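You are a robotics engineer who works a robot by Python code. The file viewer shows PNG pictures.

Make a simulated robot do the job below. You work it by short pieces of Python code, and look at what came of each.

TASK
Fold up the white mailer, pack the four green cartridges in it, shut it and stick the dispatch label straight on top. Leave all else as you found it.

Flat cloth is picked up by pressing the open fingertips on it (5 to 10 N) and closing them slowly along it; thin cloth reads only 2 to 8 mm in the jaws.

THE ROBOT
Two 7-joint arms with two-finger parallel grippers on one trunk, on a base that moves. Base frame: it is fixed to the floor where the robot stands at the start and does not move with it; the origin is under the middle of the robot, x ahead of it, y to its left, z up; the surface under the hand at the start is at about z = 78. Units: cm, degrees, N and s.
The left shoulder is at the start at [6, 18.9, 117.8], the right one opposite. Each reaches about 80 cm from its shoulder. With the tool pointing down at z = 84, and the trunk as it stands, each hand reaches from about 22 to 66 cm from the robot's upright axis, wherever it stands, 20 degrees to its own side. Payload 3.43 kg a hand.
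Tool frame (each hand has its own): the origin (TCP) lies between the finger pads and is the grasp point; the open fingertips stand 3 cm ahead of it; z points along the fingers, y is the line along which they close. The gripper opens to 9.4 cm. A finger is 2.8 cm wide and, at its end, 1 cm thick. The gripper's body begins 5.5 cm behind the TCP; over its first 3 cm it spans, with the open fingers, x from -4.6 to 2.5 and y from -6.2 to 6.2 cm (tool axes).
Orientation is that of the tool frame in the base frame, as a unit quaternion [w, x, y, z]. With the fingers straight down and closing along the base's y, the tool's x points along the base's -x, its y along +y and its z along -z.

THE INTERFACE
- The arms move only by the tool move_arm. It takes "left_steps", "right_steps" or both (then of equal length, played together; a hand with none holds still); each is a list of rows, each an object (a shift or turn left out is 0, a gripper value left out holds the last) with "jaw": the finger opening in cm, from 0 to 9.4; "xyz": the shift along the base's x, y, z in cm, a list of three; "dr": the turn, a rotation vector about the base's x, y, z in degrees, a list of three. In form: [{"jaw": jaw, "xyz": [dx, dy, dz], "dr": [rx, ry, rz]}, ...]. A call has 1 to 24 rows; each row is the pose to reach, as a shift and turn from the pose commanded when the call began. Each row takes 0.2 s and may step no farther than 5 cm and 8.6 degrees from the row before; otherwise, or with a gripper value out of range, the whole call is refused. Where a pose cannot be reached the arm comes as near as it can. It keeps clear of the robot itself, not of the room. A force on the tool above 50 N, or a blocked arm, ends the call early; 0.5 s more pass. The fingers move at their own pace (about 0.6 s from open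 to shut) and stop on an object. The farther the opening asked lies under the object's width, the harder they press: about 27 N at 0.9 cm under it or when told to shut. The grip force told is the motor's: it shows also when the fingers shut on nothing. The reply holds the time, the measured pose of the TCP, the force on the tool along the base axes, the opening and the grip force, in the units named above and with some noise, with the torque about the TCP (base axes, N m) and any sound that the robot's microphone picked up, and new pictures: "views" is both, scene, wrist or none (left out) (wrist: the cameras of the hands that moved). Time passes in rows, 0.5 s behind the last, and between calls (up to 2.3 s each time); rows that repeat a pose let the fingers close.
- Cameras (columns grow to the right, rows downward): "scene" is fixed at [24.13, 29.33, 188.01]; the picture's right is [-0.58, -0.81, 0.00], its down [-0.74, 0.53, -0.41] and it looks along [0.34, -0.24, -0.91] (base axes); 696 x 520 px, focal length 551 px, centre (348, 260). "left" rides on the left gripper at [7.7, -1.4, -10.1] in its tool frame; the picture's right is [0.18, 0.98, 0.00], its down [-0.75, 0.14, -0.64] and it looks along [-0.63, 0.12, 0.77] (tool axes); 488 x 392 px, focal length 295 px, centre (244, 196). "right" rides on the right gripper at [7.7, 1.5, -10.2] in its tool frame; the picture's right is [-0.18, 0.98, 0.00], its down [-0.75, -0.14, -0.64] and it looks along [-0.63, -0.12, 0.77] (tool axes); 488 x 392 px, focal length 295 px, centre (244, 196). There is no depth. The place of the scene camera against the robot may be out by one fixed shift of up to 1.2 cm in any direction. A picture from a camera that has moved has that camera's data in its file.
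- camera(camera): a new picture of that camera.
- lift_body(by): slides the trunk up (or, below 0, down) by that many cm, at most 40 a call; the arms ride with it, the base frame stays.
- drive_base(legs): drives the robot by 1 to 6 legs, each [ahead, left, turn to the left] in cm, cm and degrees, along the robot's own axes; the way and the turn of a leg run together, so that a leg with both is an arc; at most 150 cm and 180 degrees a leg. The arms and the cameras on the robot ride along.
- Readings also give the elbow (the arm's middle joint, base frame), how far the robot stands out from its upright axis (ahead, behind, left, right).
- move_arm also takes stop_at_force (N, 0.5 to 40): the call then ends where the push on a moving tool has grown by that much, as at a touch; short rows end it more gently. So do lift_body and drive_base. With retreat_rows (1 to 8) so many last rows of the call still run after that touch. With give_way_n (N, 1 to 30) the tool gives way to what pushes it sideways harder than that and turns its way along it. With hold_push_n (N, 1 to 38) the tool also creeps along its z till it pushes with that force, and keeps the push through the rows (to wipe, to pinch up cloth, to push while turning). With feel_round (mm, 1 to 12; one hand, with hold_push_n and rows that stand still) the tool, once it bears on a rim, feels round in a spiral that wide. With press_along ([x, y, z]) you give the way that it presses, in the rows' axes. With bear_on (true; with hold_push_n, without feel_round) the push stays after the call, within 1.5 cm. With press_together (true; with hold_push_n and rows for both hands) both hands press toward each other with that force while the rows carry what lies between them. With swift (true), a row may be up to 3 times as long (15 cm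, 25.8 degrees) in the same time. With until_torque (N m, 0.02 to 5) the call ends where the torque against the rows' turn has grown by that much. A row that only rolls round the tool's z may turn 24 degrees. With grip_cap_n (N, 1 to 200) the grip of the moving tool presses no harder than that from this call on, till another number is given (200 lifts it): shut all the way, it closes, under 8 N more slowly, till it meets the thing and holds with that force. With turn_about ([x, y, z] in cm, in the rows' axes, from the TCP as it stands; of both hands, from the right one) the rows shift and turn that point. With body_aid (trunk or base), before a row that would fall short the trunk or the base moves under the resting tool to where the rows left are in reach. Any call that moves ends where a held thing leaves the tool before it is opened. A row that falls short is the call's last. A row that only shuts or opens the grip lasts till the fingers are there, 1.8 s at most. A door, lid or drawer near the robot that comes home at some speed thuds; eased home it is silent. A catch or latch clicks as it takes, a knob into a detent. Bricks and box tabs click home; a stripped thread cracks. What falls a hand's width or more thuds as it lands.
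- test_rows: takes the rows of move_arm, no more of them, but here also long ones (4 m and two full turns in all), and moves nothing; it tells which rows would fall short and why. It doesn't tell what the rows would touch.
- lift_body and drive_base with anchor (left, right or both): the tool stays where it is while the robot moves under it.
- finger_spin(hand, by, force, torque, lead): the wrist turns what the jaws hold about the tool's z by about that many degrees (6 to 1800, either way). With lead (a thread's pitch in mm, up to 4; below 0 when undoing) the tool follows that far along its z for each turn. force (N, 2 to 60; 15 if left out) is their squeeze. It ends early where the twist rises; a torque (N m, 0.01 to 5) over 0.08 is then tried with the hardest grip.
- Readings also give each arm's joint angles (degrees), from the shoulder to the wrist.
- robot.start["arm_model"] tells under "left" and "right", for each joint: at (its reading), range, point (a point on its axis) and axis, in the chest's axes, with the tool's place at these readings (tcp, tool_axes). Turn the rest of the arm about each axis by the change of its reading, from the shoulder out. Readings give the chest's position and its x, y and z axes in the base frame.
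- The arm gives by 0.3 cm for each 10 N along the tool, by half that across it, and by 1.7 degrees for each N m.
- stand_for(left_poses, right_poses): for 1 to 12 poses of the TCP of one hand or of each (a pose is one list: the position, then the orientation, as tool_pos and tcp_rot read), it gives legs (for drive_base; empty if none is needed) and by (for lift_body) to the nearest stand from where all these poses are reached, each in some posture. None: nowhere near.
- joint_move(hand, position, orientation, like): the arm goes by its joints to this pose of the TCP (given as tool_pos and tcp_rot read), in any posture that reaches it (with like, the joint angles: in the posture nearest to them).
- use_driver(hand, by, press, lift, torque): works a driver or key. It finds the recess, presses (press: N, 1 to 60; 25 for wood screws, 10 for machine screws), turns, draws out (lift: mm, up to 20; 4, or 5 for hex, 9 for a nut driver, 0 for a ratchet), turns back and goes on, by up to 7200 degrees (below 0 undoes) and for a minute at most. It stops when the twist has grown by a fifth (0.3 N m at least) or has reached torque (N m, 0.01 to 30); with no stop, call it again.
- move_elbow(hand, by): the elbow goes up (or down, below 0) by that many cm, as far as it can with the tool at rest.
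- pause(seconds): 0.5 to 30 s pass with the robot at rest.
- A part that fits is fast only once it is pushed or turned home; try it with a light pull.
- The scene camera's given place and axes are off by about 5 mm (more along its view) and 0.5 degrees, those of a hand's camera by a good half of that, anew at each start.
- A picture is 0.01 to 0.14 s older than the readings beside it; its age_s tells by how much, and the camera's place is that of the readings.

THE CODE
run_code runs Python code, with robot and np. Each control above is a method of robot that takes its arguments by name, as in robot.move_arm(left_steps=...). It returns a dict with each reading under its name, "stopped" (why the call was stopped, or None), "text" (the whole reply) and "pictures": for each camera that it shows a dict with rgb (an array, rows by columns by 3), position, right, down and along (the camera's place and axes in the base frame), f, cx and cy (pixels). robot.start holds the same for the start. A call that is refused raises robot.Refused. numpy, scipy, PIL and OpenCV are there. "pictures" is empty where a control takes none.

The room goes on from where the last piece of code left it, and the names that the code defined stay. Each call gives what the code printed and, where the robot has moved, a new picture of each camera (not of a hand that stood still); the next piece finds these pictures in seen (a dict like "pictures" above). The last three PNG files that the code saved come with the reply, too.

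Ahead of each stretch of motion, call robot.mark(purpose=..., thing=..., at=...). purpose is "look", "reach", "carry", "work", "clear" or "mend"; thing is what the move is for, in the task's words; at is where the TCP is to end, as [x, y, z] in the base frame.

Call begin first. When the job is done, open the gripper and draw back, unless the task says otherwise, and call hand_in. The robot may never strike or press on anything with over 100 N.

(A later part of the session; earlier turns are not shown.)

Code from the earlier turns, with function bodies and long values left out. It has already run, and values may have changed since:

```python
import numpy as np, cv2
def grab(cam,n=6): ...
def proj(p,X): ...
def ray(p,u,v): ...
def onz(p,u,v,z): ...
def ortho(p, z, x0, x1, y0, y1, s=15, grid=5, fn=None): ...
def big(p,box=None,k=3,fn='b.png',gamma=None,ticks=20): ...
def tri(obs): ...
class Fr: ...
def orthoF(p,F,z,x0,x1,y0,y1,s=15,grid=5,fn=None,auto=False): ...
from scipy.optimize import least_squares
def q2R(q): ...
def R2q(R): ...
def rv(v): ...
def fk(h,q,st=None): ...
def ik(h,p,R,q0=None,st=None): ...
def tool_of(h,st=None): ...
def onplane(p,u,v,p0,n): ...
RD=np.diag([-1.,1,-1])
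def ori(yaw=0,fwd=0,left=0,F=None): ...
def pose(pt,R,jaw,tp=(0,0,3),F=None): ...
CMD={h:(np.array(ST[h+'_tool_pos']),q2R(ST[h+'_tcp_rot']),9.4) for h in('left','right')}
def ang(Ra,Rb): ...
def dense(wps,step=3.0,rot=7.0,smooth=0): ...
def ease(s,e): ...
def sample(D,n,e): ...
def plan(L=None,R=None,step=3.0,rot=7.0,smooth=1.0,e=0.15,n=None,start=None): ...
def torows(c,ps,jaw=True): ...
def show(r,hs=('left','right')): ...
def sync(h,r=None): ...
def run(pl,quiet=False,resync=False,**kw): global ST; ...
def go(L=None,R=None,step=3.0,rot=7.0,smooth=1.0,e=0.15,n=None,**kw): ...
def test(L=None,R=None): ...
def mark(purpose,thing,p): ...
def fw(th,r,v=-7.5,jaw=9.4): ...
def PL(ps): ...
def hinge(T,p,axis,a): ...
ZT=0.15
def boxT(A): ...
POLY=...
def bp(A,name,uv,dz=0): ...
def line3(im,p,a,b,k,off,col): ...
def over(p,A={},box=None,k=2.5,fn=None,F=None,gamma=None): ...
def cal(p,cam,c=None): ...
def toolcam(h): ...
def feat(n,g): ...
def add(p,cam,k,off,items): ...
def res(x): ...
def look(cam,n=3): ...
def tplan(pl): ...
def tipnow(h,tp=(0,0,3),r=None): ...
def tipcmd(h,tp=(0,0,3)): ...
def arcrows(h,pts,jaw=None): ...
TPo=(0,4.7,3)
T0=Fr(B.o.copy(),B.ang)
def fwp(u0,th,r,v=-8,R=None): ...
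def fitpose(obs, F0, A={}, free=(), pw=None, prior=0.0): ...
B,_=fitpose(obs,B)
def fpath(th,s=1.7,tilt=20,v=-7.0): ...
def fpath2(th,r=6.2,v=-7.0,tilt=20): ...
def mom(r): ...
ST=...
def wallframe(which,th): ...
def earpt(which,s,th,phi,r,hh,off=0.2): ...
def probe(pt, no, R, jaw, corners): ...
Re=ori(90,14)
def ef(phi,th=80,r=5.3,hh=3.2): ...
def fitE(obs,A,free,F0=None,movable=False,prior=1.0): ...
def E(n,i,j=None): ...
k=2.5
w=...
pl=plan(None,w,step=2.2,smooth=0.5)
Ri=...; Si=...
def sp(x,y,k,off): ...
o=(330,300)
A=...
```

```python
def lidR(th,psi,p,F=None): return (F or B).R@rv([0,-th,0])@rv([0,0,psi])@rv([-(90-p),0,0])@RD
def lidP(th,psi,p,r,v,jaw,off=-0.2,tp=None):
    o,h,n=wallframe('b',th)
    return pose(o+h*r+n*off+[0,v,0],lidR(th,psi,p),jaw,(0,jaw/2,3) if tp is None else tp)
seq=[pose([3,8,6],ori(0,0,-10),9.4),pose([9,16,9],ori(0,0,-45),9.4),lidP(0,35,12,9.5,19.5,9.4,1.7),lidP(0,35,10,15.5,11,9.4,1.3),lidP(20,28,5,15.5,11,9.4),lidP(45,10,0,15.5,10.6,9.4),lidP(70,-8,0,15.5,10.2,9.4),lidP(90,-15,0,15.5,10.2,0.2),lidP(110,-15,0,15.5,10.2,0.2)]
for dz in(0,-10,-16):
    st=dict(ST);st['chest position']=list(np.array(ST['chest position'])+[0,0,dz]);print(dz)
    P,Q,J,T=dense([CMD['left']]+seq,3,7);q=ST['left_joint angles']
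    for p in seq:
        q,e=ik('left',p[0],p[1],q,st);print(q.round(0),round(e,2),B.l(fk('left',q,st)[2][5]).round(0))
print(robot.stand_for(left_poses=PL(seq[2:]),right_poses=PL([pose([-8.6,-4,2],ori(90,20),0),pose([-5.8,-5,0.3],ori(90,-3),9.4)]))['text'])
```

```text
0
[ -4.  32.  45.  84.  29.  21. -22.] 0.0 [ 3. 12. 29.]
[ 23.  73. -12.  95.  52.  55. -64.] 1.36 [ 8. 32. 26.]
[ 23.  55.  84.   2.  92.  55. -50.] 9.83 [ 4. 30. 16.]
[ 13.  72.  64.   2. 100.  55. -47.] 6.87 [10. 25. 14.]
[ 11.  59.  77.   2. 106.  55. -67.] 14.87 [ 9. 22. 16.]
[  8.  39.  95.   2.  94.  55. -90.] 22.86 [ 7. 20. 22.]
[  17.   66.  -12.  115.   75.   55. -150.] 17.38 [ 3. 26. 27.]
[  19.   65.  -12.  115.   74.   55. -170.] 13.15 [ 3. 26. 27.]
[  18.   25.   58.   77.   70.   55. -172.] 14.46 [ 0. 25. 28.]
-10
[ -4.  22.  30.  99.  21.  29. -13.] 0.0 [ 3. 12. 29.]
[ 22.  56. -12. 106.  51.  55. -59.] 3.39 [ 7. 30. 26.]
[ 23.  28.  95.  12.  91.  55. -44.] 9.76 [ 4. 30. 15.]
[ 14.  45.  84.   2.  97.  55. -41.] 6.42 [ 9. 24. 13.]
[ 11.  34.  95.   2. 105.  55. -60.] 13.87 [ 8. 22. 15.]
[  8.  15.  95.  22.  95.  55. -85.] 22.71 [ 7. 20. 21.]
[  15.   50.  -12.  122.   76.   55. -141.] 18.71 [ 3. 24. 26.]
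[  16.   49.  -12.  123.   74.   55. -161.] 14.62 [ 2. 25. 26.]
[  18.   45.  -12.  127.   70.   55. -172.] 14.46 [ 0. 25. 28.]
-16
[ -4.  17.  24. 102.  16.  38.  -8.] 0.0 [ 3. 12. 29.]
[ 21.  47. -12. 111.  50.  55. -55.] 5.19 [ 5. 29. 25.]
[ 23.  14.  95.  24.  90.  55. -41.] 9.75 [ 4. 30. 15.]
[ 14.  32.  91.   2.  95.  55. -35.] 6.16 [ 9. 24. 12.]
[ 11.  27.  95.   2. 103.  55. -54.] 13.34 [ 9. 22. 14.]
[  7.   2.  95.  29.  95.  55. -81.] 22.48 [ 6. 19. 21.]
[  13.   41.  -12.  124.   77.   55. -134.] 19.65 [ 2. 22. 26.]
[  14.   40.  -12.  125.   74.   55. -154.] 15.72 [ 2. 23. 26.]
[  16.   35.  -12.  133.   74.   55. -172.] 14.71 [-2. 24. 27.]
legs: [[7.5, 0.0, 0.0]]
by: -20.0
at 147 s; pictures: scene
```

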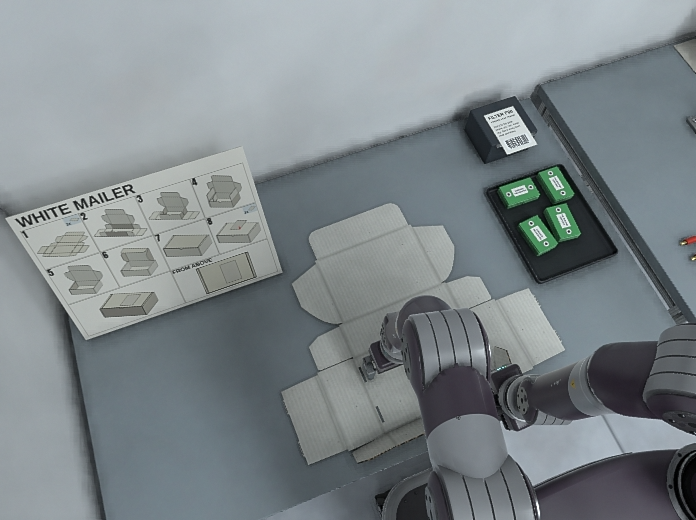

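```python
def sim(h,wps,dz=0,dx=0,q=None,start=None,every=None):
    st=dict(ST);st['chest position']=list(np.array(ST['chest position'])+[0,0,dz]+T0.d([dx,0,0]))
    q=np.array(ST[h+'_joint angles'] if q is None else q,float);a=start or CMD[h]
    for b in wps:
        em=0
        for p in plan(**{'L' if h=='left' else 'R':[b]},step=4,rot=10,e=0,smooth=0,start={h:a})[h]:
            q,e=ik(h,p[0],p[1],q,st);em=max(em,e)
        print(q.round(0),'err %.1f'%em,'J6',B.l(fk(h,q,st)[2][5]).round(0),'elb',B.l(fk(h,q,st)[2][3]).round(0));a=b
    return q
seq=[pose([4,7,5],ori(0,8),9.4),pose([7,14,10],ori(-10,35),9.4),lidP(0,45,30,7,20,9.4,3)]+seq[2:]
for dz,dx in((0,0),(-10,0),(-10,5)):
    print(dz,dx);sim('left',seq,dz,dx)
```

```text
0 0
[-12.  34.  41.  90. -15.   7.  28.] err 0.0 J6 [ 1.  7. 28.] elb [-9.  9. 54.]
[  -3.   -9.   95.   71. -164.   12.  157.] err 0.7 J6 [-6. 13. 29.] elb [-20.  14.  53.]
[ 27.  48.  60.  49. -86. -55. 117.] err 3.1 J6 [ 2. 33. 19.] elb [-10.  27.  42.]
[ 32.  76.  42.  31. -92. -77. 121.] err 0.0 J6 [ 5. 38. 11.] elb [-10.  29.  33.]
[ 19.  85.  34.  25. -82. -72. 126.] err 0.0 J6 [11. 29. 10.] elb [-7. 24. 30.]
[ 22.  94.  31.  17. -81. -89. 111.] err 0.0 J6 [10. 31.  8.] elb [-8. 25. 27.]
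[  23.   97.   27.    7.  -94. -106.   95.] err 0.0 J6 [13. 34. 11.] elb [-8. 25. 26.]
[  24.   64.   65.    2. -113. -104.   65.] err 0.0 J6 [10. 33. 19.] elb [-11.  25.  34.]
[  24.   52.   78.    2. -117.  -97.   44.] err 0.0 J6 [ 8. 33. 22.] elb [-13.  24.  37.]
[  29.   36.   95.   11. -116.  -92.   15.] err 0.0 J6 [ 1. 33. 20.] elb [-17.  24.  40.]
-10 0
[-12.  23.  29. 103.  -6.  17.  19.] err 0.0 J6 [ 1.  7. 28.] elb [-13.  10.  51.]
[ -1.  -6.  58. 104.   8. -11. -16.] err 0.0 J6 [-6. 14. 29.] elb [-21.  15.  53.]
[ 27.  51.  12.  98. -82. -56. 111.] err 0.0 J6 [ 2. 33. 19.] elb [-8. 28. 44.]
[ 32.  69.   9.  80. -90. -77. 112.] err 0.0 J6 [ 5. 38. 11.] elb [-7. 31. 35.]
[ 19.  74.   7.  73. -79. -73. 116.] err 0.0 J6 [11. 29. 10.] elb [-4. 25. 33.]
[ 22.  78.   8.  68. -81. -91.  98.] err 0.0 J6 [10. 31.  8.] elb [-4. 26. 31.]
[  23.   78.    5.   62.  -98. -104.   80.] err 0.0 J6 [13. 34. 11.] elb [-4. 27. 32.]
[  24.   59.   11.   77. -116.  -97.   50.] err 0.0 J6 [10. 33. 19.] elb [-6. 27. 40.]
[  24.   51.   15.   83. -117.  -89.   29.] err 0.0 J6 [ 8. 33. 22.] elb [-8. 26. 43.]
[  29.   42.   24.   96. -115.  -84.   -3.] err 0.0 J6 [ 1. 33. 20.] elb [-10.  27.  45.]
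-10 5
[-14.  15.  34. 112. -11.  11.  26.] err 0.0 J6 [ 1.  7. 28.] elb [-11.  10.  53.]
[  -3.  -18.   65.  111. -164.   13.  158.] err 0.6 J6 [-6. 13. 29.] elb [-20.  14.  53.]
[ 31.  26.  54.  80. -87. -57. 113.] err 3.1 J6 [ 2. 33. 19.] elb [-9. 27. 43.]
[ 35.  48.  48.  63. -93. -78. 112.] err 0.0 J6 [ 5. 38. 11.] elb [-6. 30. 35.]
[ 21.  52.  46.  58. -80. -75. 114.] err 0.0 J6 [11. 29. 10.] elb [-3. 25. 34.]
[ 24.  57.  48.  51. -83. -92.  96.] err 0.0 J6 [10. 31.  8.] elb [-3. 26. 31.]
[  26.   55.   47.   45. -101. -105.   78.] err 0.0 J6 [13. 34. 11.] elb [-3. 26. 32.]
[  27.   32.   59.   53. -118. -100.   52.] err 0.0 J6 [10. 33. 19.] elb [-7. 25. 39.]
[  27.   22.   66.   55. -120.  -92.   32.] err 0.0 J6 [ 8. 33. 22.] elb [-9. 25. 41.]
[  33.    9.   79.   64. -119.  -89.    5.] err 0.0 J6 [ 1. 33. 20.] elb [-13.  25.  43.]
at 147 s; pictures: none, as the robot has not moved
```

```python
mark('reach','white mailer: front wall',CMD['right'])
r=robot.lift_body(by=-10,anchor='both');ST=r;show(r);print(r['chest position'],r['left_joint angles'],r['right_joint angles'])
sync('right')
def wallgrip(th,hh,v,jaw,tilt=None):
    o,h,n=wallframe('f',th);return pose(o+h*hh-n*0.05+[0,v,0],ori(90,90-th if tilt is None else tilt),jaw)
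w=[pose([-10.9,-5.8,8.2],ori(90,17),4.0),wallgrip(67,4.5,-5.5,3.2,20),wallgrip(70,2.2,-5.5,2.4)]
pl=plan(None,w,step=2,smooth=0.5)
if tplan(pl):
    mark('reach','white mailer: front wall',w[-1]);run(pl)
    r=go(R=[wallgrip(70,2.2,-5.5,0)],n=1,grip_cap_n=25)
    Ri=look('right');over(Ri,{'f':70,'efR':76},None,2,'r.png');
```

```text
left t148.8 tip [3.72 5.31 0.25] err [-0.27 -0.11  0.03] 0.2deg F [ 5.    0.14 23.2 ] T [-0.06  0.09  0.06] jaw 9.38 0.0
right t148.8 tip [-9.66 -6.58  9.8 ] err [ 0.03 -0.07  0.2 ] 0.4deg F [ 0.05  0.22 -0.2 ] T [-0.    0.02 -0.02] jaw 5.02 0.0
   > right hand out of reach, approached as far as the arm can: row 1
[-5.84, 6.57, 117.14] [-13.2, 46.9, 34.4, 83.4, -0.4, 14.9, 13.9] [-41.3, 12.2, 49.2, 112.5, -114.7, 9.6, 64.3]
6 every row is in reach
right t150.5 tip [-8.76 -5.55  2.23] err [-0.06 -0.06  0.03] 0.3deg F [-0.07 -0.12  0.2 ] T [ 0.02  0.01 -0.01] jaw 2.37 0.1
   > right joints allow a turn about the tool's z of: [120.0, -280.0]
right t151.1 tip [-8.74 -5.52  2.23] err [-0.04 -0.03  0.03] 0.3deg F [ 0.71 -1.27  0.3 ] T [ 0.46 -0.02  0.19] jaw 0.7 27.2
   > right joints allow a turn about the tool's z of: [120.0, -280.0]
at 151 s; pictures: scene, right, r.png
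```

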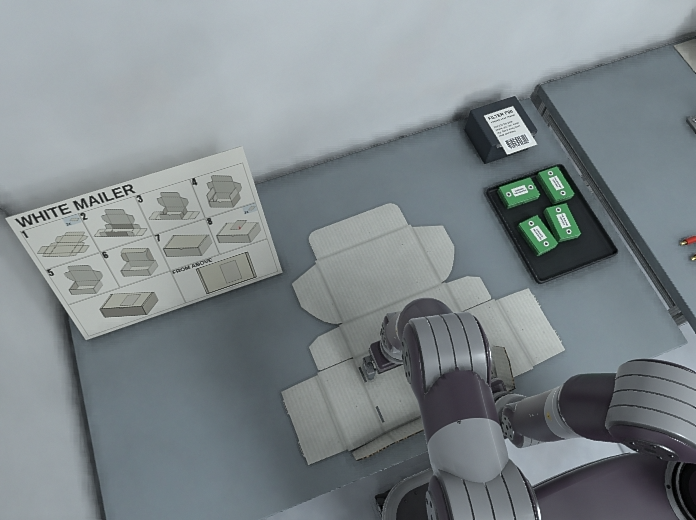

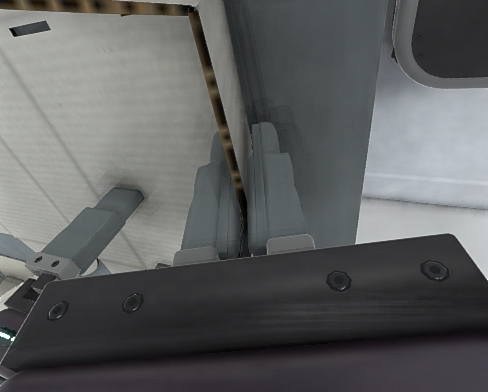

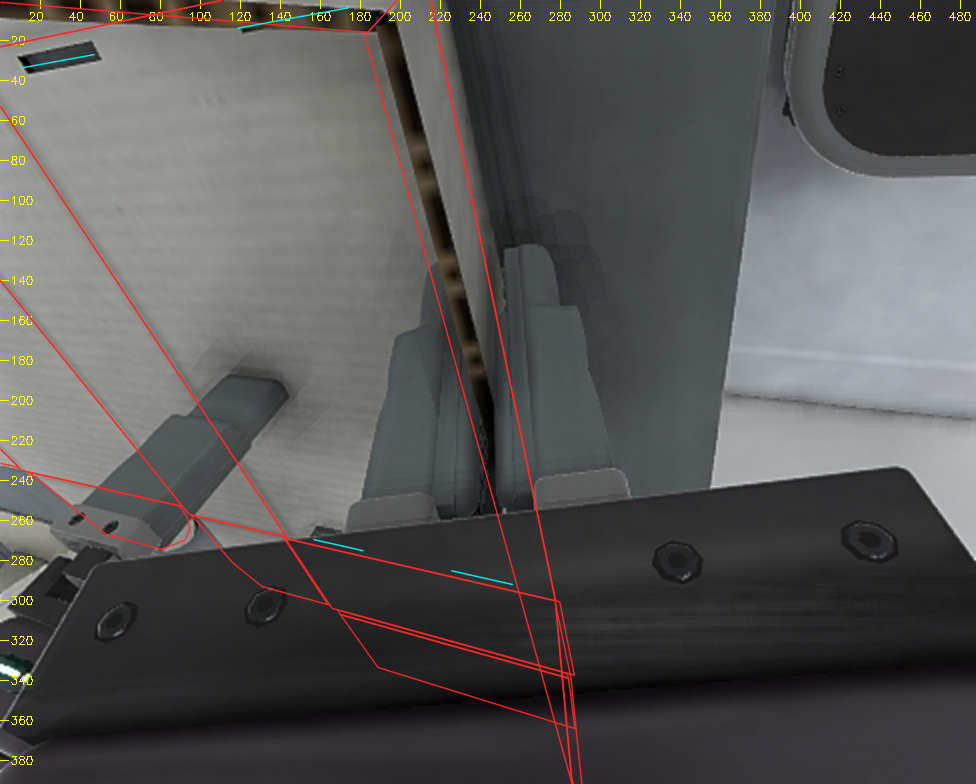

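```python
r=robot.pause(seconds=1);ST=r;show(r);print(B.dl(r['right_mean force']),r['right_joint angles'],r['left_joint angles'])
Ri=look('right');big(Ri,(170,100,330,270),6,'r.png','auto')
Lw=seq[:3]
tplan(plan(Lw,None,step=3,rot=7.5));tplan(plan(seq[:4],None,step=3,rot=7.5))
```

```text
left t152.1 tip [3.72 5.31 0.25] err [-0.27 -0.11  0.03] 0.3deg F [ 4.97 -0.18 21.  ] T [-0.05  0.08  0.09] jaw 9.38 0.1
right t152.1 tip [-8.75 -5.53  2.22] err [-0.05 -0.03  0.02] 0.3deg F [0.54 0.33 1.  ] T [-0.33 -0.04 -0.03] jaw 0.7 27.2
[ 0.4  -0.15  0.48] [-45.3, 11.6, 79.2, 84.7, -126.2, 17.0, 79.4] [-13.2, 46.8, 34.4, 83.4, -0.4, 14.9, 13.9]
19 left hand would fall short: row 6, 8, 9, 10, 11, 12, 13, 14, 15, 16, 17, 18, 19 (row 6: joint 3 at its end (1 is at the shoulder); short by 0.8 cm and 3.0 degrees; another posture of the arm reaches the last pose; with body_aid the robot looks for a place from which the rows are in reach)
22 left hand would fall short: row 6, 8, 9, 10, 11, 12, 13, 14, 15, 16, 17, 18, 19, 20, 21, 22 (row 6: joint 3 at its end (1 is at the shoulder); short by 0.5 cm and 2.0 degrees; another posture of the arm reaches the last pose; with body_aid the robot looks for a place from which the rows are in reach)
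at 152 s; pictures: scene, r.png
```

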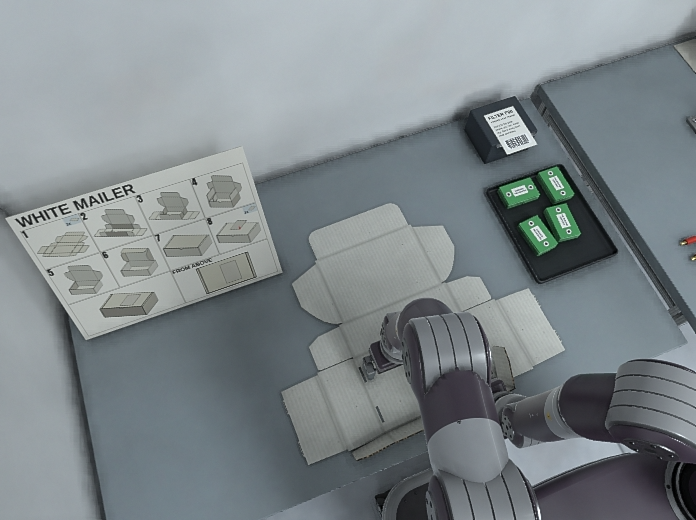

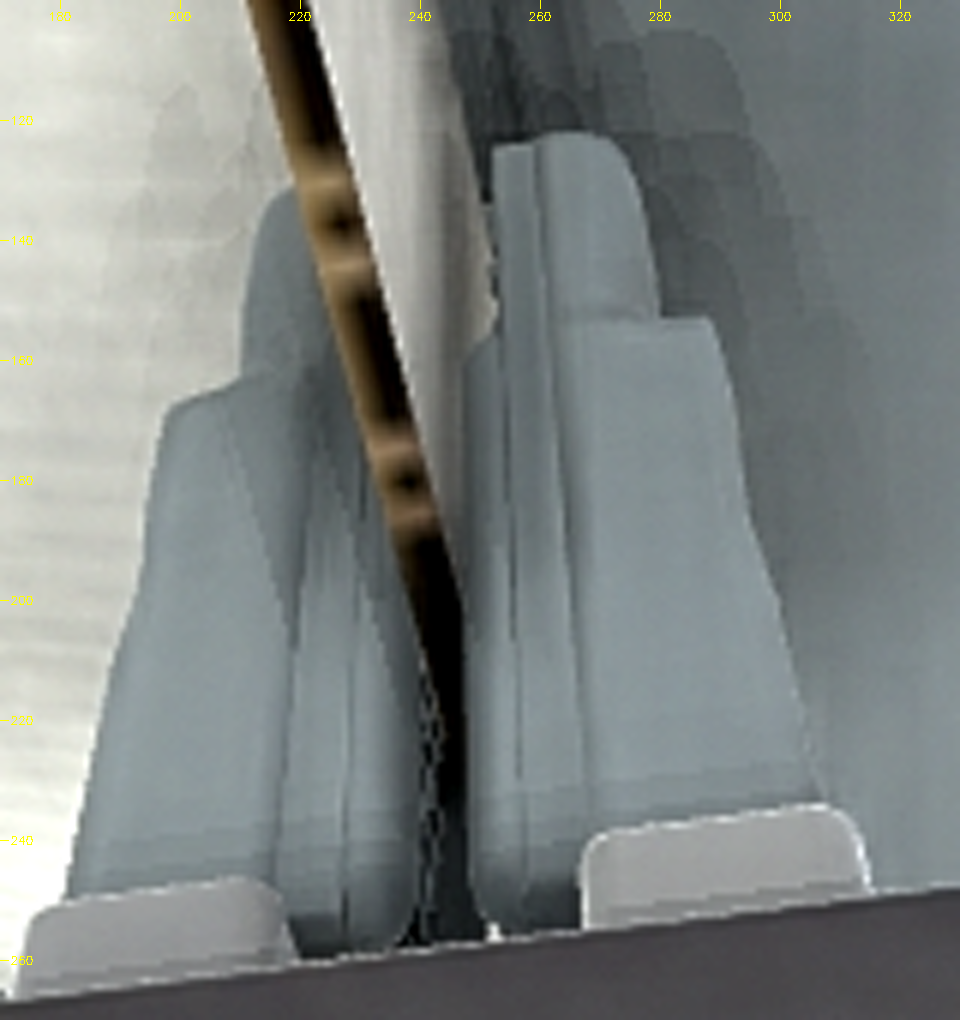

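```python
sync('left')
def shoulder(h): return B.l(fk(h,ST[h+'_joint angles'])[2][1])
print(shoulder('left'),shoulder('right'))
def dirR(head,fwd,roll=0):
    # tool pitched by fwd from vertical toward heading head (box axes), rolled about itself
    return B.R@rv([0,0,head])@rv([0,-fwd,0])@rv([0,0,roll])@RD
def plane_pose(h,pt,fwd,yaw,jaw):
    s=shoulder(h);head=np.degrees(np.arctan2(pt[1]-s[1],pt[0]-s[0]))
    return pose(pt,dirR(head,fwd,yaw-head),jaw)
pre=lidP(0,35,12,9.5,19.5,9.4,1.9)
for name,w in dict(a=[pose([4,6,3],ori(0),9.4),plane_pose('left',[6,13,7],8,5,9.4),plane_pose('left',[10,17,9],35,25,9.4),pose([11,19,9],dirR(-25,55,-25+80),9.4),pre],
   b=[pose([4,6,3],ori(0),9.4),plane_pose('left',[5,11,6],6,0,9.4),plane_pose('left',[8,15,8],25,10,9.4),plane_pose('left',[10,18,9],45,25,9.4),lidP(0,50,25,8,20,9.4,3),pre]).items():
    print(name);sim('left',w);pl=plan(w,None,step=4,rot=7.5,e=0.08);tplan(pl)
```

```text
[-33.76  15.08  39.16] [-34.64 -22.67  39.19]
a
[-12.  43.  33.  85.  -0.  18.  14.] err 0.0 J6 [ 4.  6. 26.] elb [-7.  9. 51.]
[-2. 34. 35. 93. -0. 10.  8.] err 0.0 J6 [ 3. 13. 30.] elb [-9. 14. 55.]
[  4.  24.  51.  96.   0. -26.  22.] err 0.0 J6 [-3. 16. 28.] elb [-11.  16.  54.]
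[ 25.  38.  48.  93. -49. -54.  56.] err 0.0 J6 [-6. 27. 22.] elb [-10.  26.  49.]
[ 32.  82.  19.  55. -91. -77. 114.] err 0.0 J6 [ 5. 38. 12.] elb [-7. 31. 35.]
19 every row is in reach
b
[-12.  43.  33.  85.  -0.  18.  14.] err 0.0 J6 [ 4.  6. 26.] elb [-7.  9. 51.]
[-5. 35. 36. 92. -0. 11.  6.] err 0.0 J6 [ 3. 11. 29.] elb [-9. 12. 54.]
[  1.  27.  43.  99.   0. -14.  10.] err 0.0 J6 [-2. 15. 29.] elb [-10.  15.  55.]
[  5.  27.  53.  99.   0. -44.  21.] err 0.0 J6 [-7. 17. 26.] elb [-10.  17.  53.]
[ 28.  62.  28.  78. -72. -61. 103.] err 0.0 J6 [ 1. 32. 17.] elb [-7. 28. 43.]
[ 32.  83.  17.  57. -90. -77. 114.] err 0.0 J6 [ 5. 38. 12.] elb [-7. 31. 35.]
21 every row is in reach
at 152 s; pictures: scene
```

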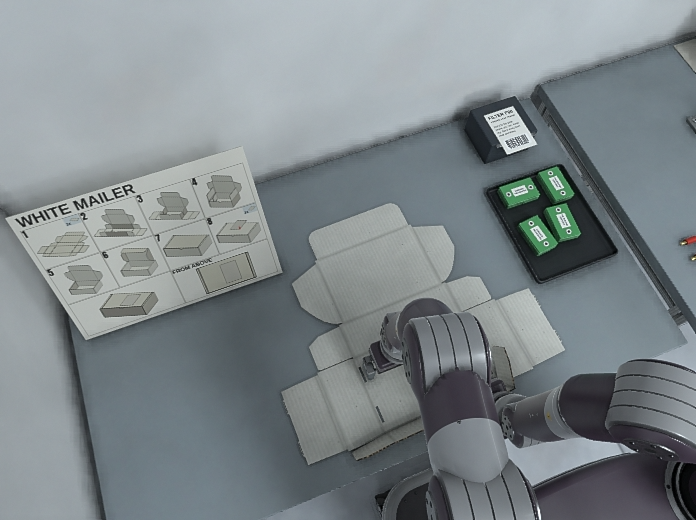

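```python
def boxpts(x0,x1,y0,y1,z0,z1,s=0.8):
    g=[np.linspace(a,b,max(2,int(np.ceil((b-a)/s))+1)) for a,b in((x0,x1),(y0,y1),(z0,z1))]
    P=np.stack(np.meshgrid(*g,indexing='ij'),-1).reshape(-1,3)
    m=np.zeros(len(P),bool)
    for k,(a,b) in enumerate(((x0,x1),(y0,y1),(z0,z1))): m|=np.isclose(P[:,k],a)|np.isclose(P[:,k],b)
    return P[m]
_rs=np.random.RandomState(0);_S=_rs.randn(400,3);_S/=np.linalg.norm(_S,axis=1)[:,None]
_c=np.array([(4.5*np.cos(a),4.5*np.sin(a),z) for a in np.linspace(0,6.28,30) for z in np.arange(-17,-10.9,1)])
def handpts(h,jaw):
    j=max(jaw,0.5)/2;cy=-1.5 if h=='left' else 1.5;D={}
    for s,n in((1,'f+'),(-1,'f-')):
        P=np.vstack([boxpts(-1.4,1.4,j,j+1,0,3,.5),boxpts(-1.4,1.4,j-.25,j+1.6,-4.5,0,.6),boxpts(-1.4,1.4,j+.5,j+1.9,-5.5,-4.5)]);P[:,1]*=s;D[n]=P
    D['body']=np.vstack([boxpts(-4.6,2.5,-6.2,6.2,-8.5,-5.5),boxpts(-4.8,3,-5.5,5.5,-11.5,-8.5)])
    D['cam']=np.vstack([boxpts(6.3,10.5,cy-2.2,cy+2.2,-13.5,-9.2),np.linspace([4,0,-15],[8.5,cy,-13],8)])
    D['wrist']=np.vstack([_c,_S*5.7+[0,0,-20.5]])
    return D
def pdist(P,poly):
    poly=np.array(poly,float);q=P[:,:2];d=np.full(len(P),1e9);ins=np.zeros(len(P),bool)
    for a,b in zip(poly,np.roll(poly,-1,0)):
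        e=b-a;t=np.clip((q-a)@e/(e@e),0,1);d=np.minimum(d,np.linalg.norm(q-a-t[:,None]*e,axis=1))
        ins^=((a[1]>q[:,1])!=(b[1]>q[:,1]))&(q[:,0]<a[0]+(q[:,1]-a[1])*e[0]/(e[1]+1e-12))
    d[ins]=0
    return np.hypot(d,P[:,2]-ZT)
from scipy.spatial import cKDTree
def clr(h,p,A,G=None,other=None,lim=1.0,F=None):
    F=F or B;T=boxT(A);out={}
    D={k:F.l(v@p[1].T+p[0]) for k,v in handpts(h,p[2]).items()}
    for k,P in D.items():
        if P[:,2].min()<lim: out[k+'/table']=P[:,2].min()
        for n,poly in POLY.items():
            M=np.linalg.inv(T[n] if G is None else G@T[n]);d=pdist(P@M[:3,:3].T+M[:3,3],poly).min()
            if d<lim: out[k+'/'+n]=d
    if other is not None:
        O=np.vstack([F.l(v@other[1].T+other[0]) for v in handpts('left' if h=='right' else 'right',other[2]).values()])
        d=cKDTree(O).query(np.vstack(list(D.values())))[0].min()
        if d<2.5: out['other']=d
    return {k:round(float(v),1) for k,v in out.items()}
def rollG(beta,v0): return hinge(np.eye(4),[0,v0,0],[1,0,0],beta)
def moved(p,G):
    return (B.w(G[:3,:3]@B.l(p[0])+G[:3,3]),B.R@G[:3,:3]@B.R.T@p[1],p[2])
A={'f':70,'efR':76}
pre=lidP(0,35,12,10.0,19.8,9.4,1.7);ent=lidP(0,35,10,16.2,11,9.4,1.3)
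w=[pose([4,6,3],ori(0),9.4),plane_pose('left',[6,13,7],8,5,9.4),plane_pose('left',[10,17,9],35,25,9.4),pose([11.5,19.5,9.5],dirR(-25,55,-25+80),9.4),pre]
pl=plan(w,None,step=4,rot=7.5,e=0.08);n=len(pl['left'])
Rg=CMD['right'];bs=np.clip((np.arange(1,n+1)-(n-8))/8,0,1);bs=7*(1-np.cos(bs*np.pi))/2
pl['right']=[moved(Rg,rollG(b,-14)) for b in bs]
for i in range(n): print(i,clr('left',pl['left'][i],A,rollG(bs[i],-14),pl['right'][i]),end='; ')
print(clr('left',ent,A,rollG(7,-14)))
ok=tplan(pl)
```

```text
0 {}; 1 {}; 2 {}; 3 {}; 4 {}; 5 {}; 6 {}; 7 {}; 8 {}; 9 {}; 10 {}; 11 {}; 12 {}; 13 {}; 14 {}; 15 {'f+/ebL': 0.7}; 16 {'body/t2L': 0.0}; 17 {'body/t2L': 0.7}; 18 {'f+/table': 0.9}; {'f+/table': 0.4, 'f+/wL': 0.9, 'body/ebL': 0.7}
19 every row is in reach
at 152 s; pictures: scene
```

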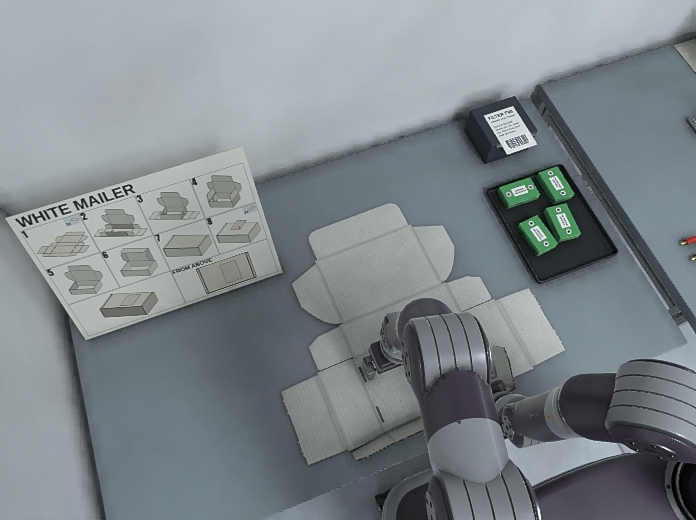

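```python
pre=lidP(0,35,12,11.2,19.8,9.4,1.7);ent=lidP(0,35,10,16.8,11,9.4,1.3)
w=[pose([4,6,3],ori(0),9.4),plane_pose('left',[7,13,7],8,5,9.4),plane_pose('left',[13,17,9],35,25,9.4),pose([17,20,10],dirR(-25,55,-25+80),9.4),pre]
pl=plan(w,None,step=4,rot=7.5,e=0.08);n=len(pl['left'])
Rg=CMD['right'];bs=np.clip((np.arange(1,n+1)-(n-8))/8,0,1);bs=7*(1-np.cos(bs*np.pi))/2
pl['right']=[moved(Rg,rollG(b,-14)) for b in bs]
cs=[clr('left',pl['left'][i],A,rollG(bs[i],-14),pl['right'][i]) for i in range(n)];print(cs,clr('left',ent,A,rollG(7,-14)))
if tplan(pl) and min([9]+[v for c in cs for v in c.values()])>0.6:
    mark('reach','white mailer: under the lid (the right hand tips the blank)',pre)
    r=run(pl);print(r['left_joint angles'],r['right_joint angles'])
    Li=look('left');Si=look('scene');big(Si,(250,170,600,500),3.5,'s.png');big(Li,None,2,'l.png')
```

```text
[{}, {}, {}, {}, {}, {}, {}, {}, {}, {}, {}, {}, {}, {}, {}, {}, {}, {}, {'f+/table': 0.9}] {'f+/table': 0.4, 'f+/wL': 0.9, 'body/wL': 0.9}
19 every row is in reach
left t157.0 tip [19.06 19.22  5.59] err [-0.59  0.23 -0.85] 0.5deg F [-0.01  0.92  1.9 ] T [ 0.01  0.01 -0.02] jaw 9.38 0.1
right t157.0 tip [-8.63 -5.85  3.21] err [ 0.06  0.02 -0.01] 0.8deg F [-0.14  0.17  0.1 ] T [-0.21 -0.01  0.1 ] jaw 0.7 27.4
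   > left joints allow a turn about the tool's z of: [300.0, -50.0]
   > right joints allow a turn about the tool's z of: [80.0, -280.0]
[31.6, 92.1, 1.8, 61.6, -91.2, -77.2, 114.8] [-40.6, 0.0, 89.4, 83.3, -146.7, 14.6, 96.7]
at 157 s; pictures: scene, right, left, s.png, l.png
```

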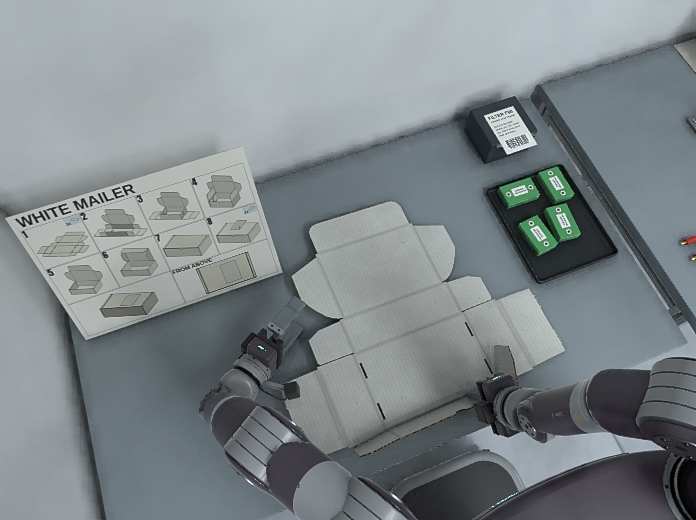

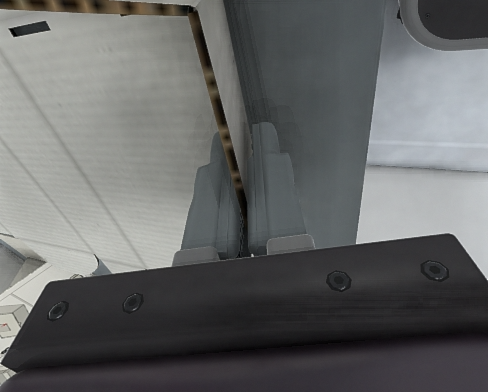

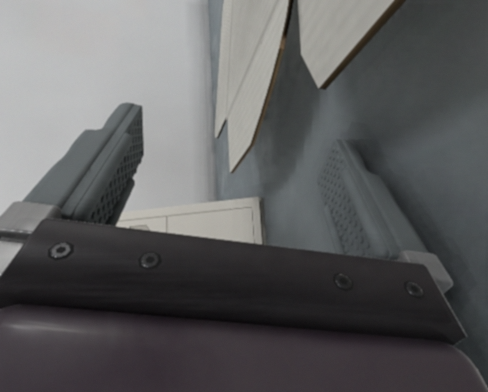

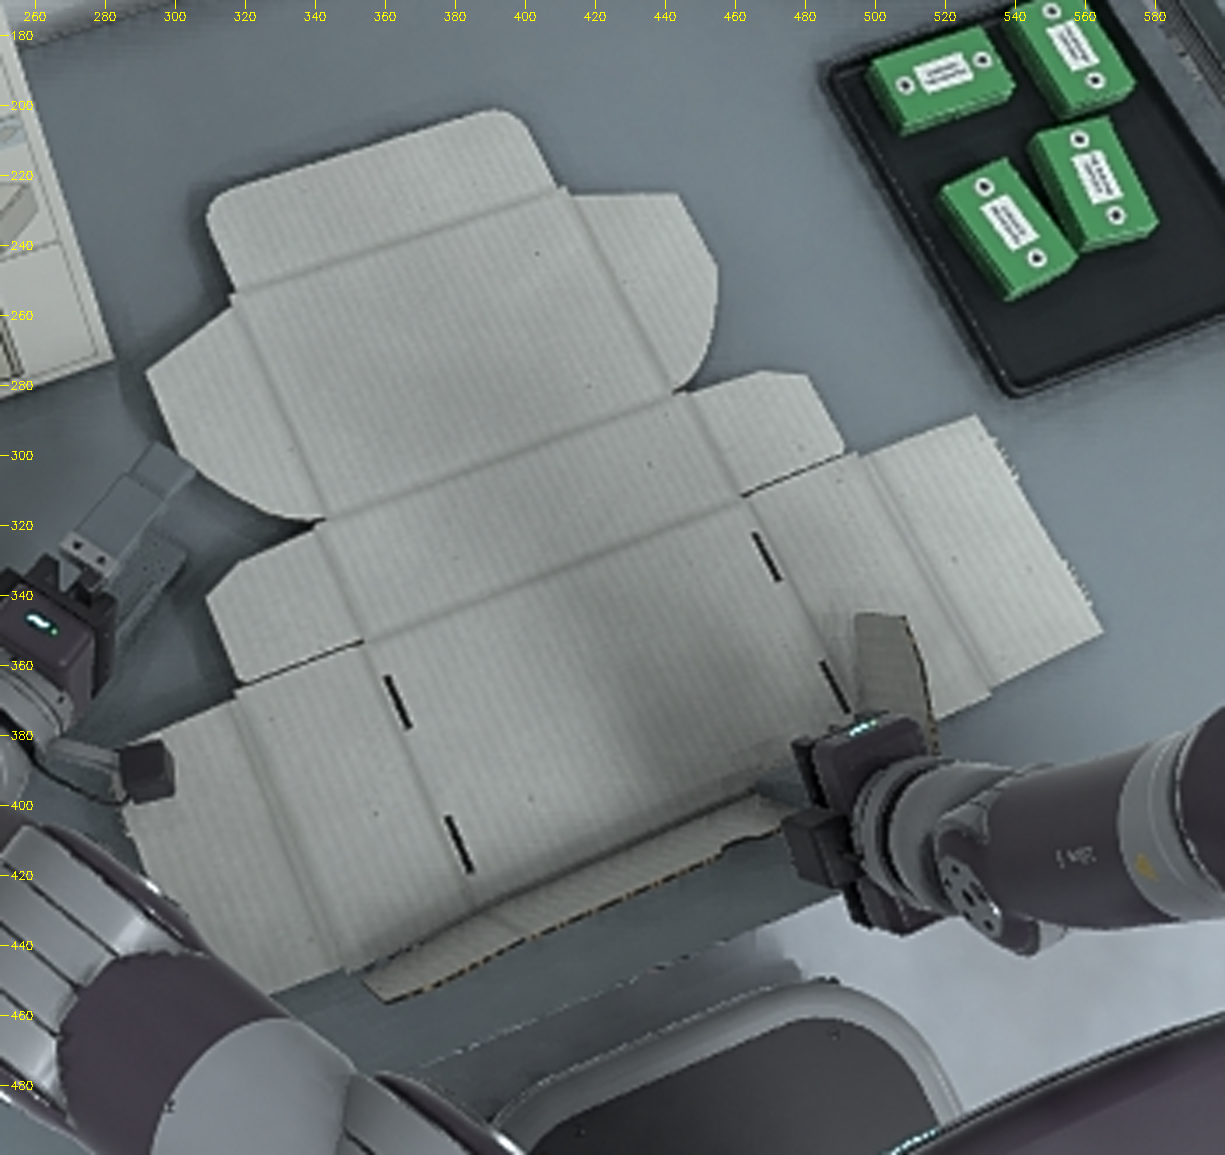

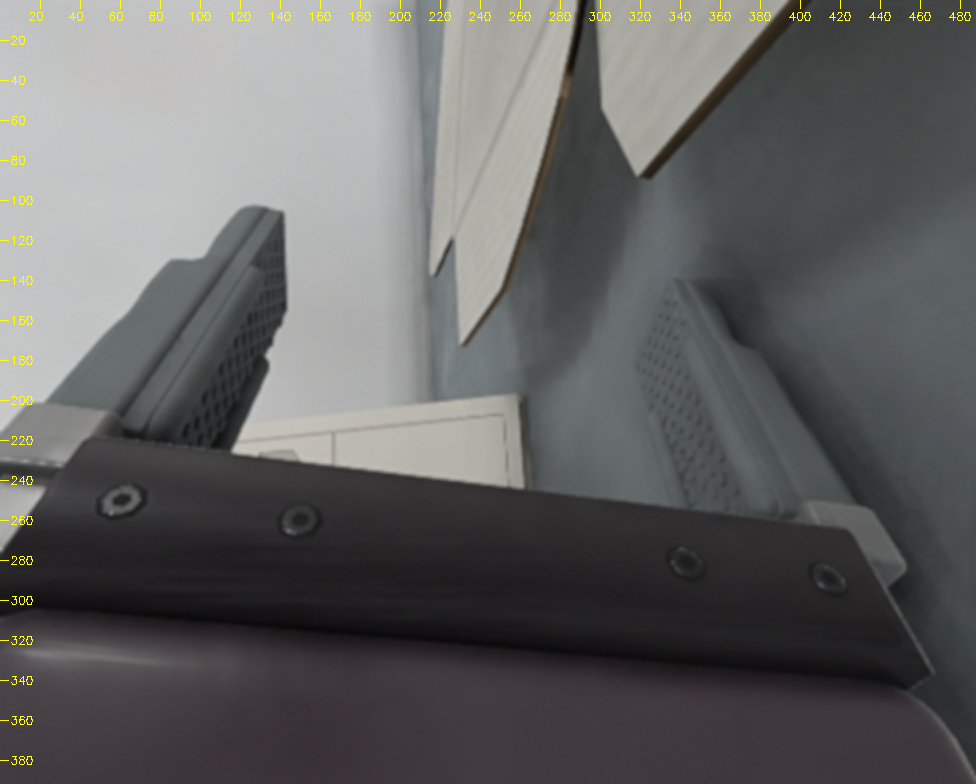

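```python
sync('left')
for i,(n,c,px_l,px_s) in enumerate([('wL',5,(463/2,346/2),sp(146,372,3.5,(250,170))),('wL',4,(506/2,290/2),sp(178,448,3.5,(250,170))),('ebL',2,(640/2,177/2),sp(206,599,3.5,(250,170)))]):
    X,e=tri([(Li,*px_l),(Si,*px_s)]);print(n,B.l(X),e,(rollG(7,-14)@np.r_[bp({},n,POLY[n][c]),1])[:3])
print(tipnow('left',(0,4.7,3)))
for pt in [(1.4,5.7,3),(-1.4,5.7,3),(1.4,6.3,0),(2.5,6.2,-5.5),(-4.6,6.2,-5.5)]: print(tipnow('left',pt))
```

```text
wL [27.8  17.72  3.81] [array([-0. ,  0.2]), array([ 0.1, -0. ])] [27.95 17.74  4.05]
wL [22.63 17.61  3.58] [array([-0.2,  1.2]), array([0.4, 0. ])] [22.15 17.74  4.05]
ebL [13.43 19.5   4.17] [array([ 0.3, -0.8]), array([-0.1, -0. ])] [13.75 19.38  4.25]
[18.51 20.04  0.99]
[17.24 19.42  0.01]
[19.54 21.01  0.02]
[15.5  21.94  0.06]
[11.55 25.72  1.31]
[17.4  29.75  1.33]
at 157 s; pictures: none, as the robot has not moved
```

```python
w=[lidP(0,35,10,12.5,17.5,9.4,1.5),lidP(0,35,8,16.8,11.2,9.4,1.45)]
pl=plan(w,None,step=2.2,smooth=0.5)
print([clr('left',p,A,rollG(6.5,-14)) for p in pl['left']])
if tplan(pl):
    mark('reach','white mailer: under the lid',w[-1]);r=run(pl);print(tipnow('left',(0,4.7,3)))
    TPi=(0,-5.2,3)
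    Rh=ori(90,-3)
    w=[moved(Rg,rollG(3.5,-14)),Rg]
    pl=plan(None,w,step=1,rot=2,smooth=0)
    if tplan(pl):
        mark('carry','white mailer: set it down flat',Rg);r=run(pl);show(r,['left'])
        w=[pose([-9.3,-5.5,2.3],ori(90,16),2.5,(0,1.25,3)),pose([-9.2,-5.5,2.3],ori(90,6),6.5,(0,3.25,3)),pose([-9.0,-5.5,1.9],Rh,9.4,TPo)]
        pl=plan(None,w,step=1.2,rot=4,smooth=0.3)
        if tplan(pl):
            mark('reach','white mailer: hold its floor down',w[-1]);r=run(pl,grip_cap_n=200);print(tipnow('right',TPi),r['right_joint angles'])
```

```text
[{'f+/table': 0.3}, {'f+/table': 0.5}, {'f+/table': 0.5}, {'f+/table': 0.5}, {'f+/table': 0.5, 'f+/wL': 0.9, 'wrist/t2L': 1.0}, {'f+/table': 0.4, 'f+/wL': 0.8}]
6 every row is in reach
left t158.7 tip [25.19 10.75  6.11] err [ 0.12  0.09 -0.13] 0.3deg F [-0.86  0.62  0.  ] T [0.03 0.02 0.05] jaw 9.4 0.0
   > left joints allow a turn about the tool's z of: [310.0, -50.0]
[24.78 11.29  1.46]
5 every row is in reach
right t160.1 tip [-8.62 -5.41  2.26] err [0.08 0.09 0.06] 0.3deg F [ 0.62 -0.88  0.9 ] T [-0.02 -0.04 -0.13] jaw 0.7 27.0
   > right joints allow a turn about the tool's z of: [120.0, -280.0]
left t160.1 tip [25.13 10.59  6.13] err [ 0.06 -0.08 -0.11] 0.4deg F [-0.09  0.39  0.1 ] T [-0.01 -0.02 -0.01] jaw 9.4 0.0
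   > right joints allow a turn about the tool's z of: [120.0, -280.0]
7 every row is in reach
right t163.2 tip [-4.27 -5.33  1.76] err [0.04 0.17 0.11] 0.1deg F [-0.41  0.01 -0.1 ] T [-0.02  0.01  0.04] jaw 9.38 0.0
   > right joints allow a turn about the tool's z of: [240.0, -100.0]
[ 0.93 -5.33  1.49] [-30.3, 66.6, -12.8, 120.3, 8.9, 8.6, -69.8]
at 163 s; pictures: scene, right, left
```

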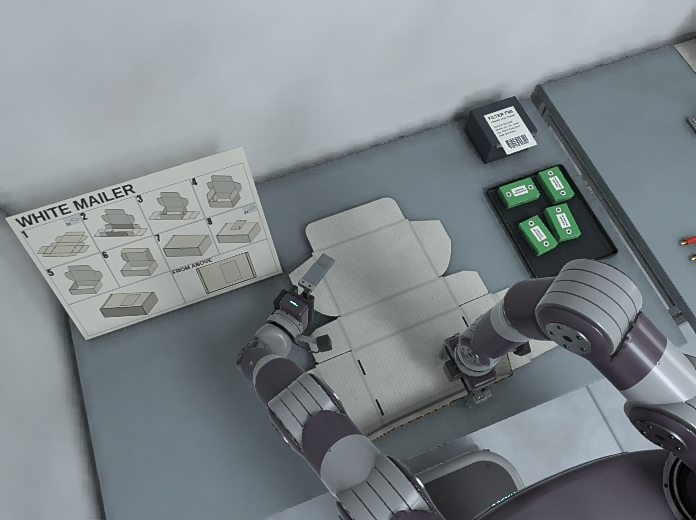

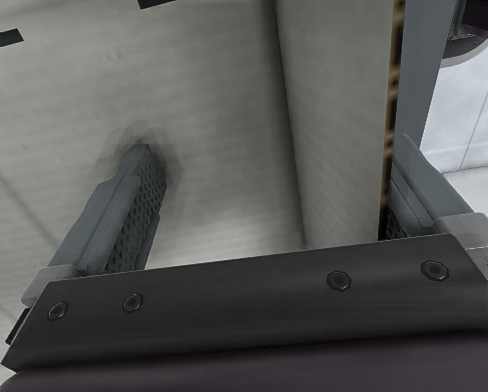

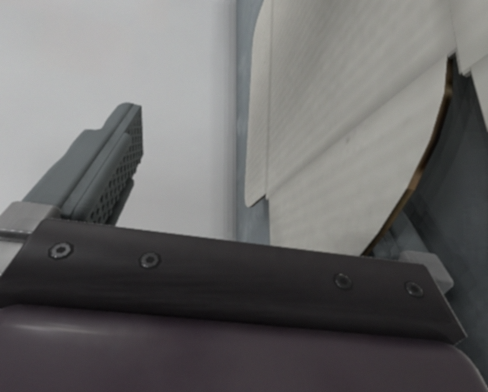

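```python
mark('work','white mailer: hold its floor down',pose([-9.0,-5.4,0.6],Rh,9.4,TPo))
go(R=[pose([-9.0,-5.4,0.85],Rh,9.4,TPo)],n=2,quiet=True)
r=run({'right':[CMD['right']]*6},hold_push_n=20,bear_on=True,resync=True);show(r,['left']);print(tipnow('right',TPi),tipnow('right',TPo))
Si=look('scene');Ri=look('right');Li=look('left')
A={'f':82,'efR':76,'b':7}
over(Si,A,(250,170,600,500),3.5,'s.png');over(Ri,A,None,2,'r.png');
```

```text
right t165.4 tip [-4.14 -5.16  0.45] err [ 0.07  0.23 -0.15] 1.9deg F [-0.78 -3.26 19.5 ] T [-0.09 -0.92 -0.1 ] jaw 9.34 0.1
   > right joints allow a turn about the tool's z of: [240.0, -100.0]
left t165.4 tip [25.04 10.62  6.28] err [-0.03 -0.03  0.03] 0.3deg F [-0.59  1.2  -2.8 ] T [-0.01 -0.02 -0.01] jaw 9.4 0.0
   > right joints allow a turn about the tool's z of: [240.0, -100.0]
[ 1.06 -5.18  0.35] [-8.84 -5.15  0.54]
at 165 s; pictures: scene, right, s.png, r.png
```

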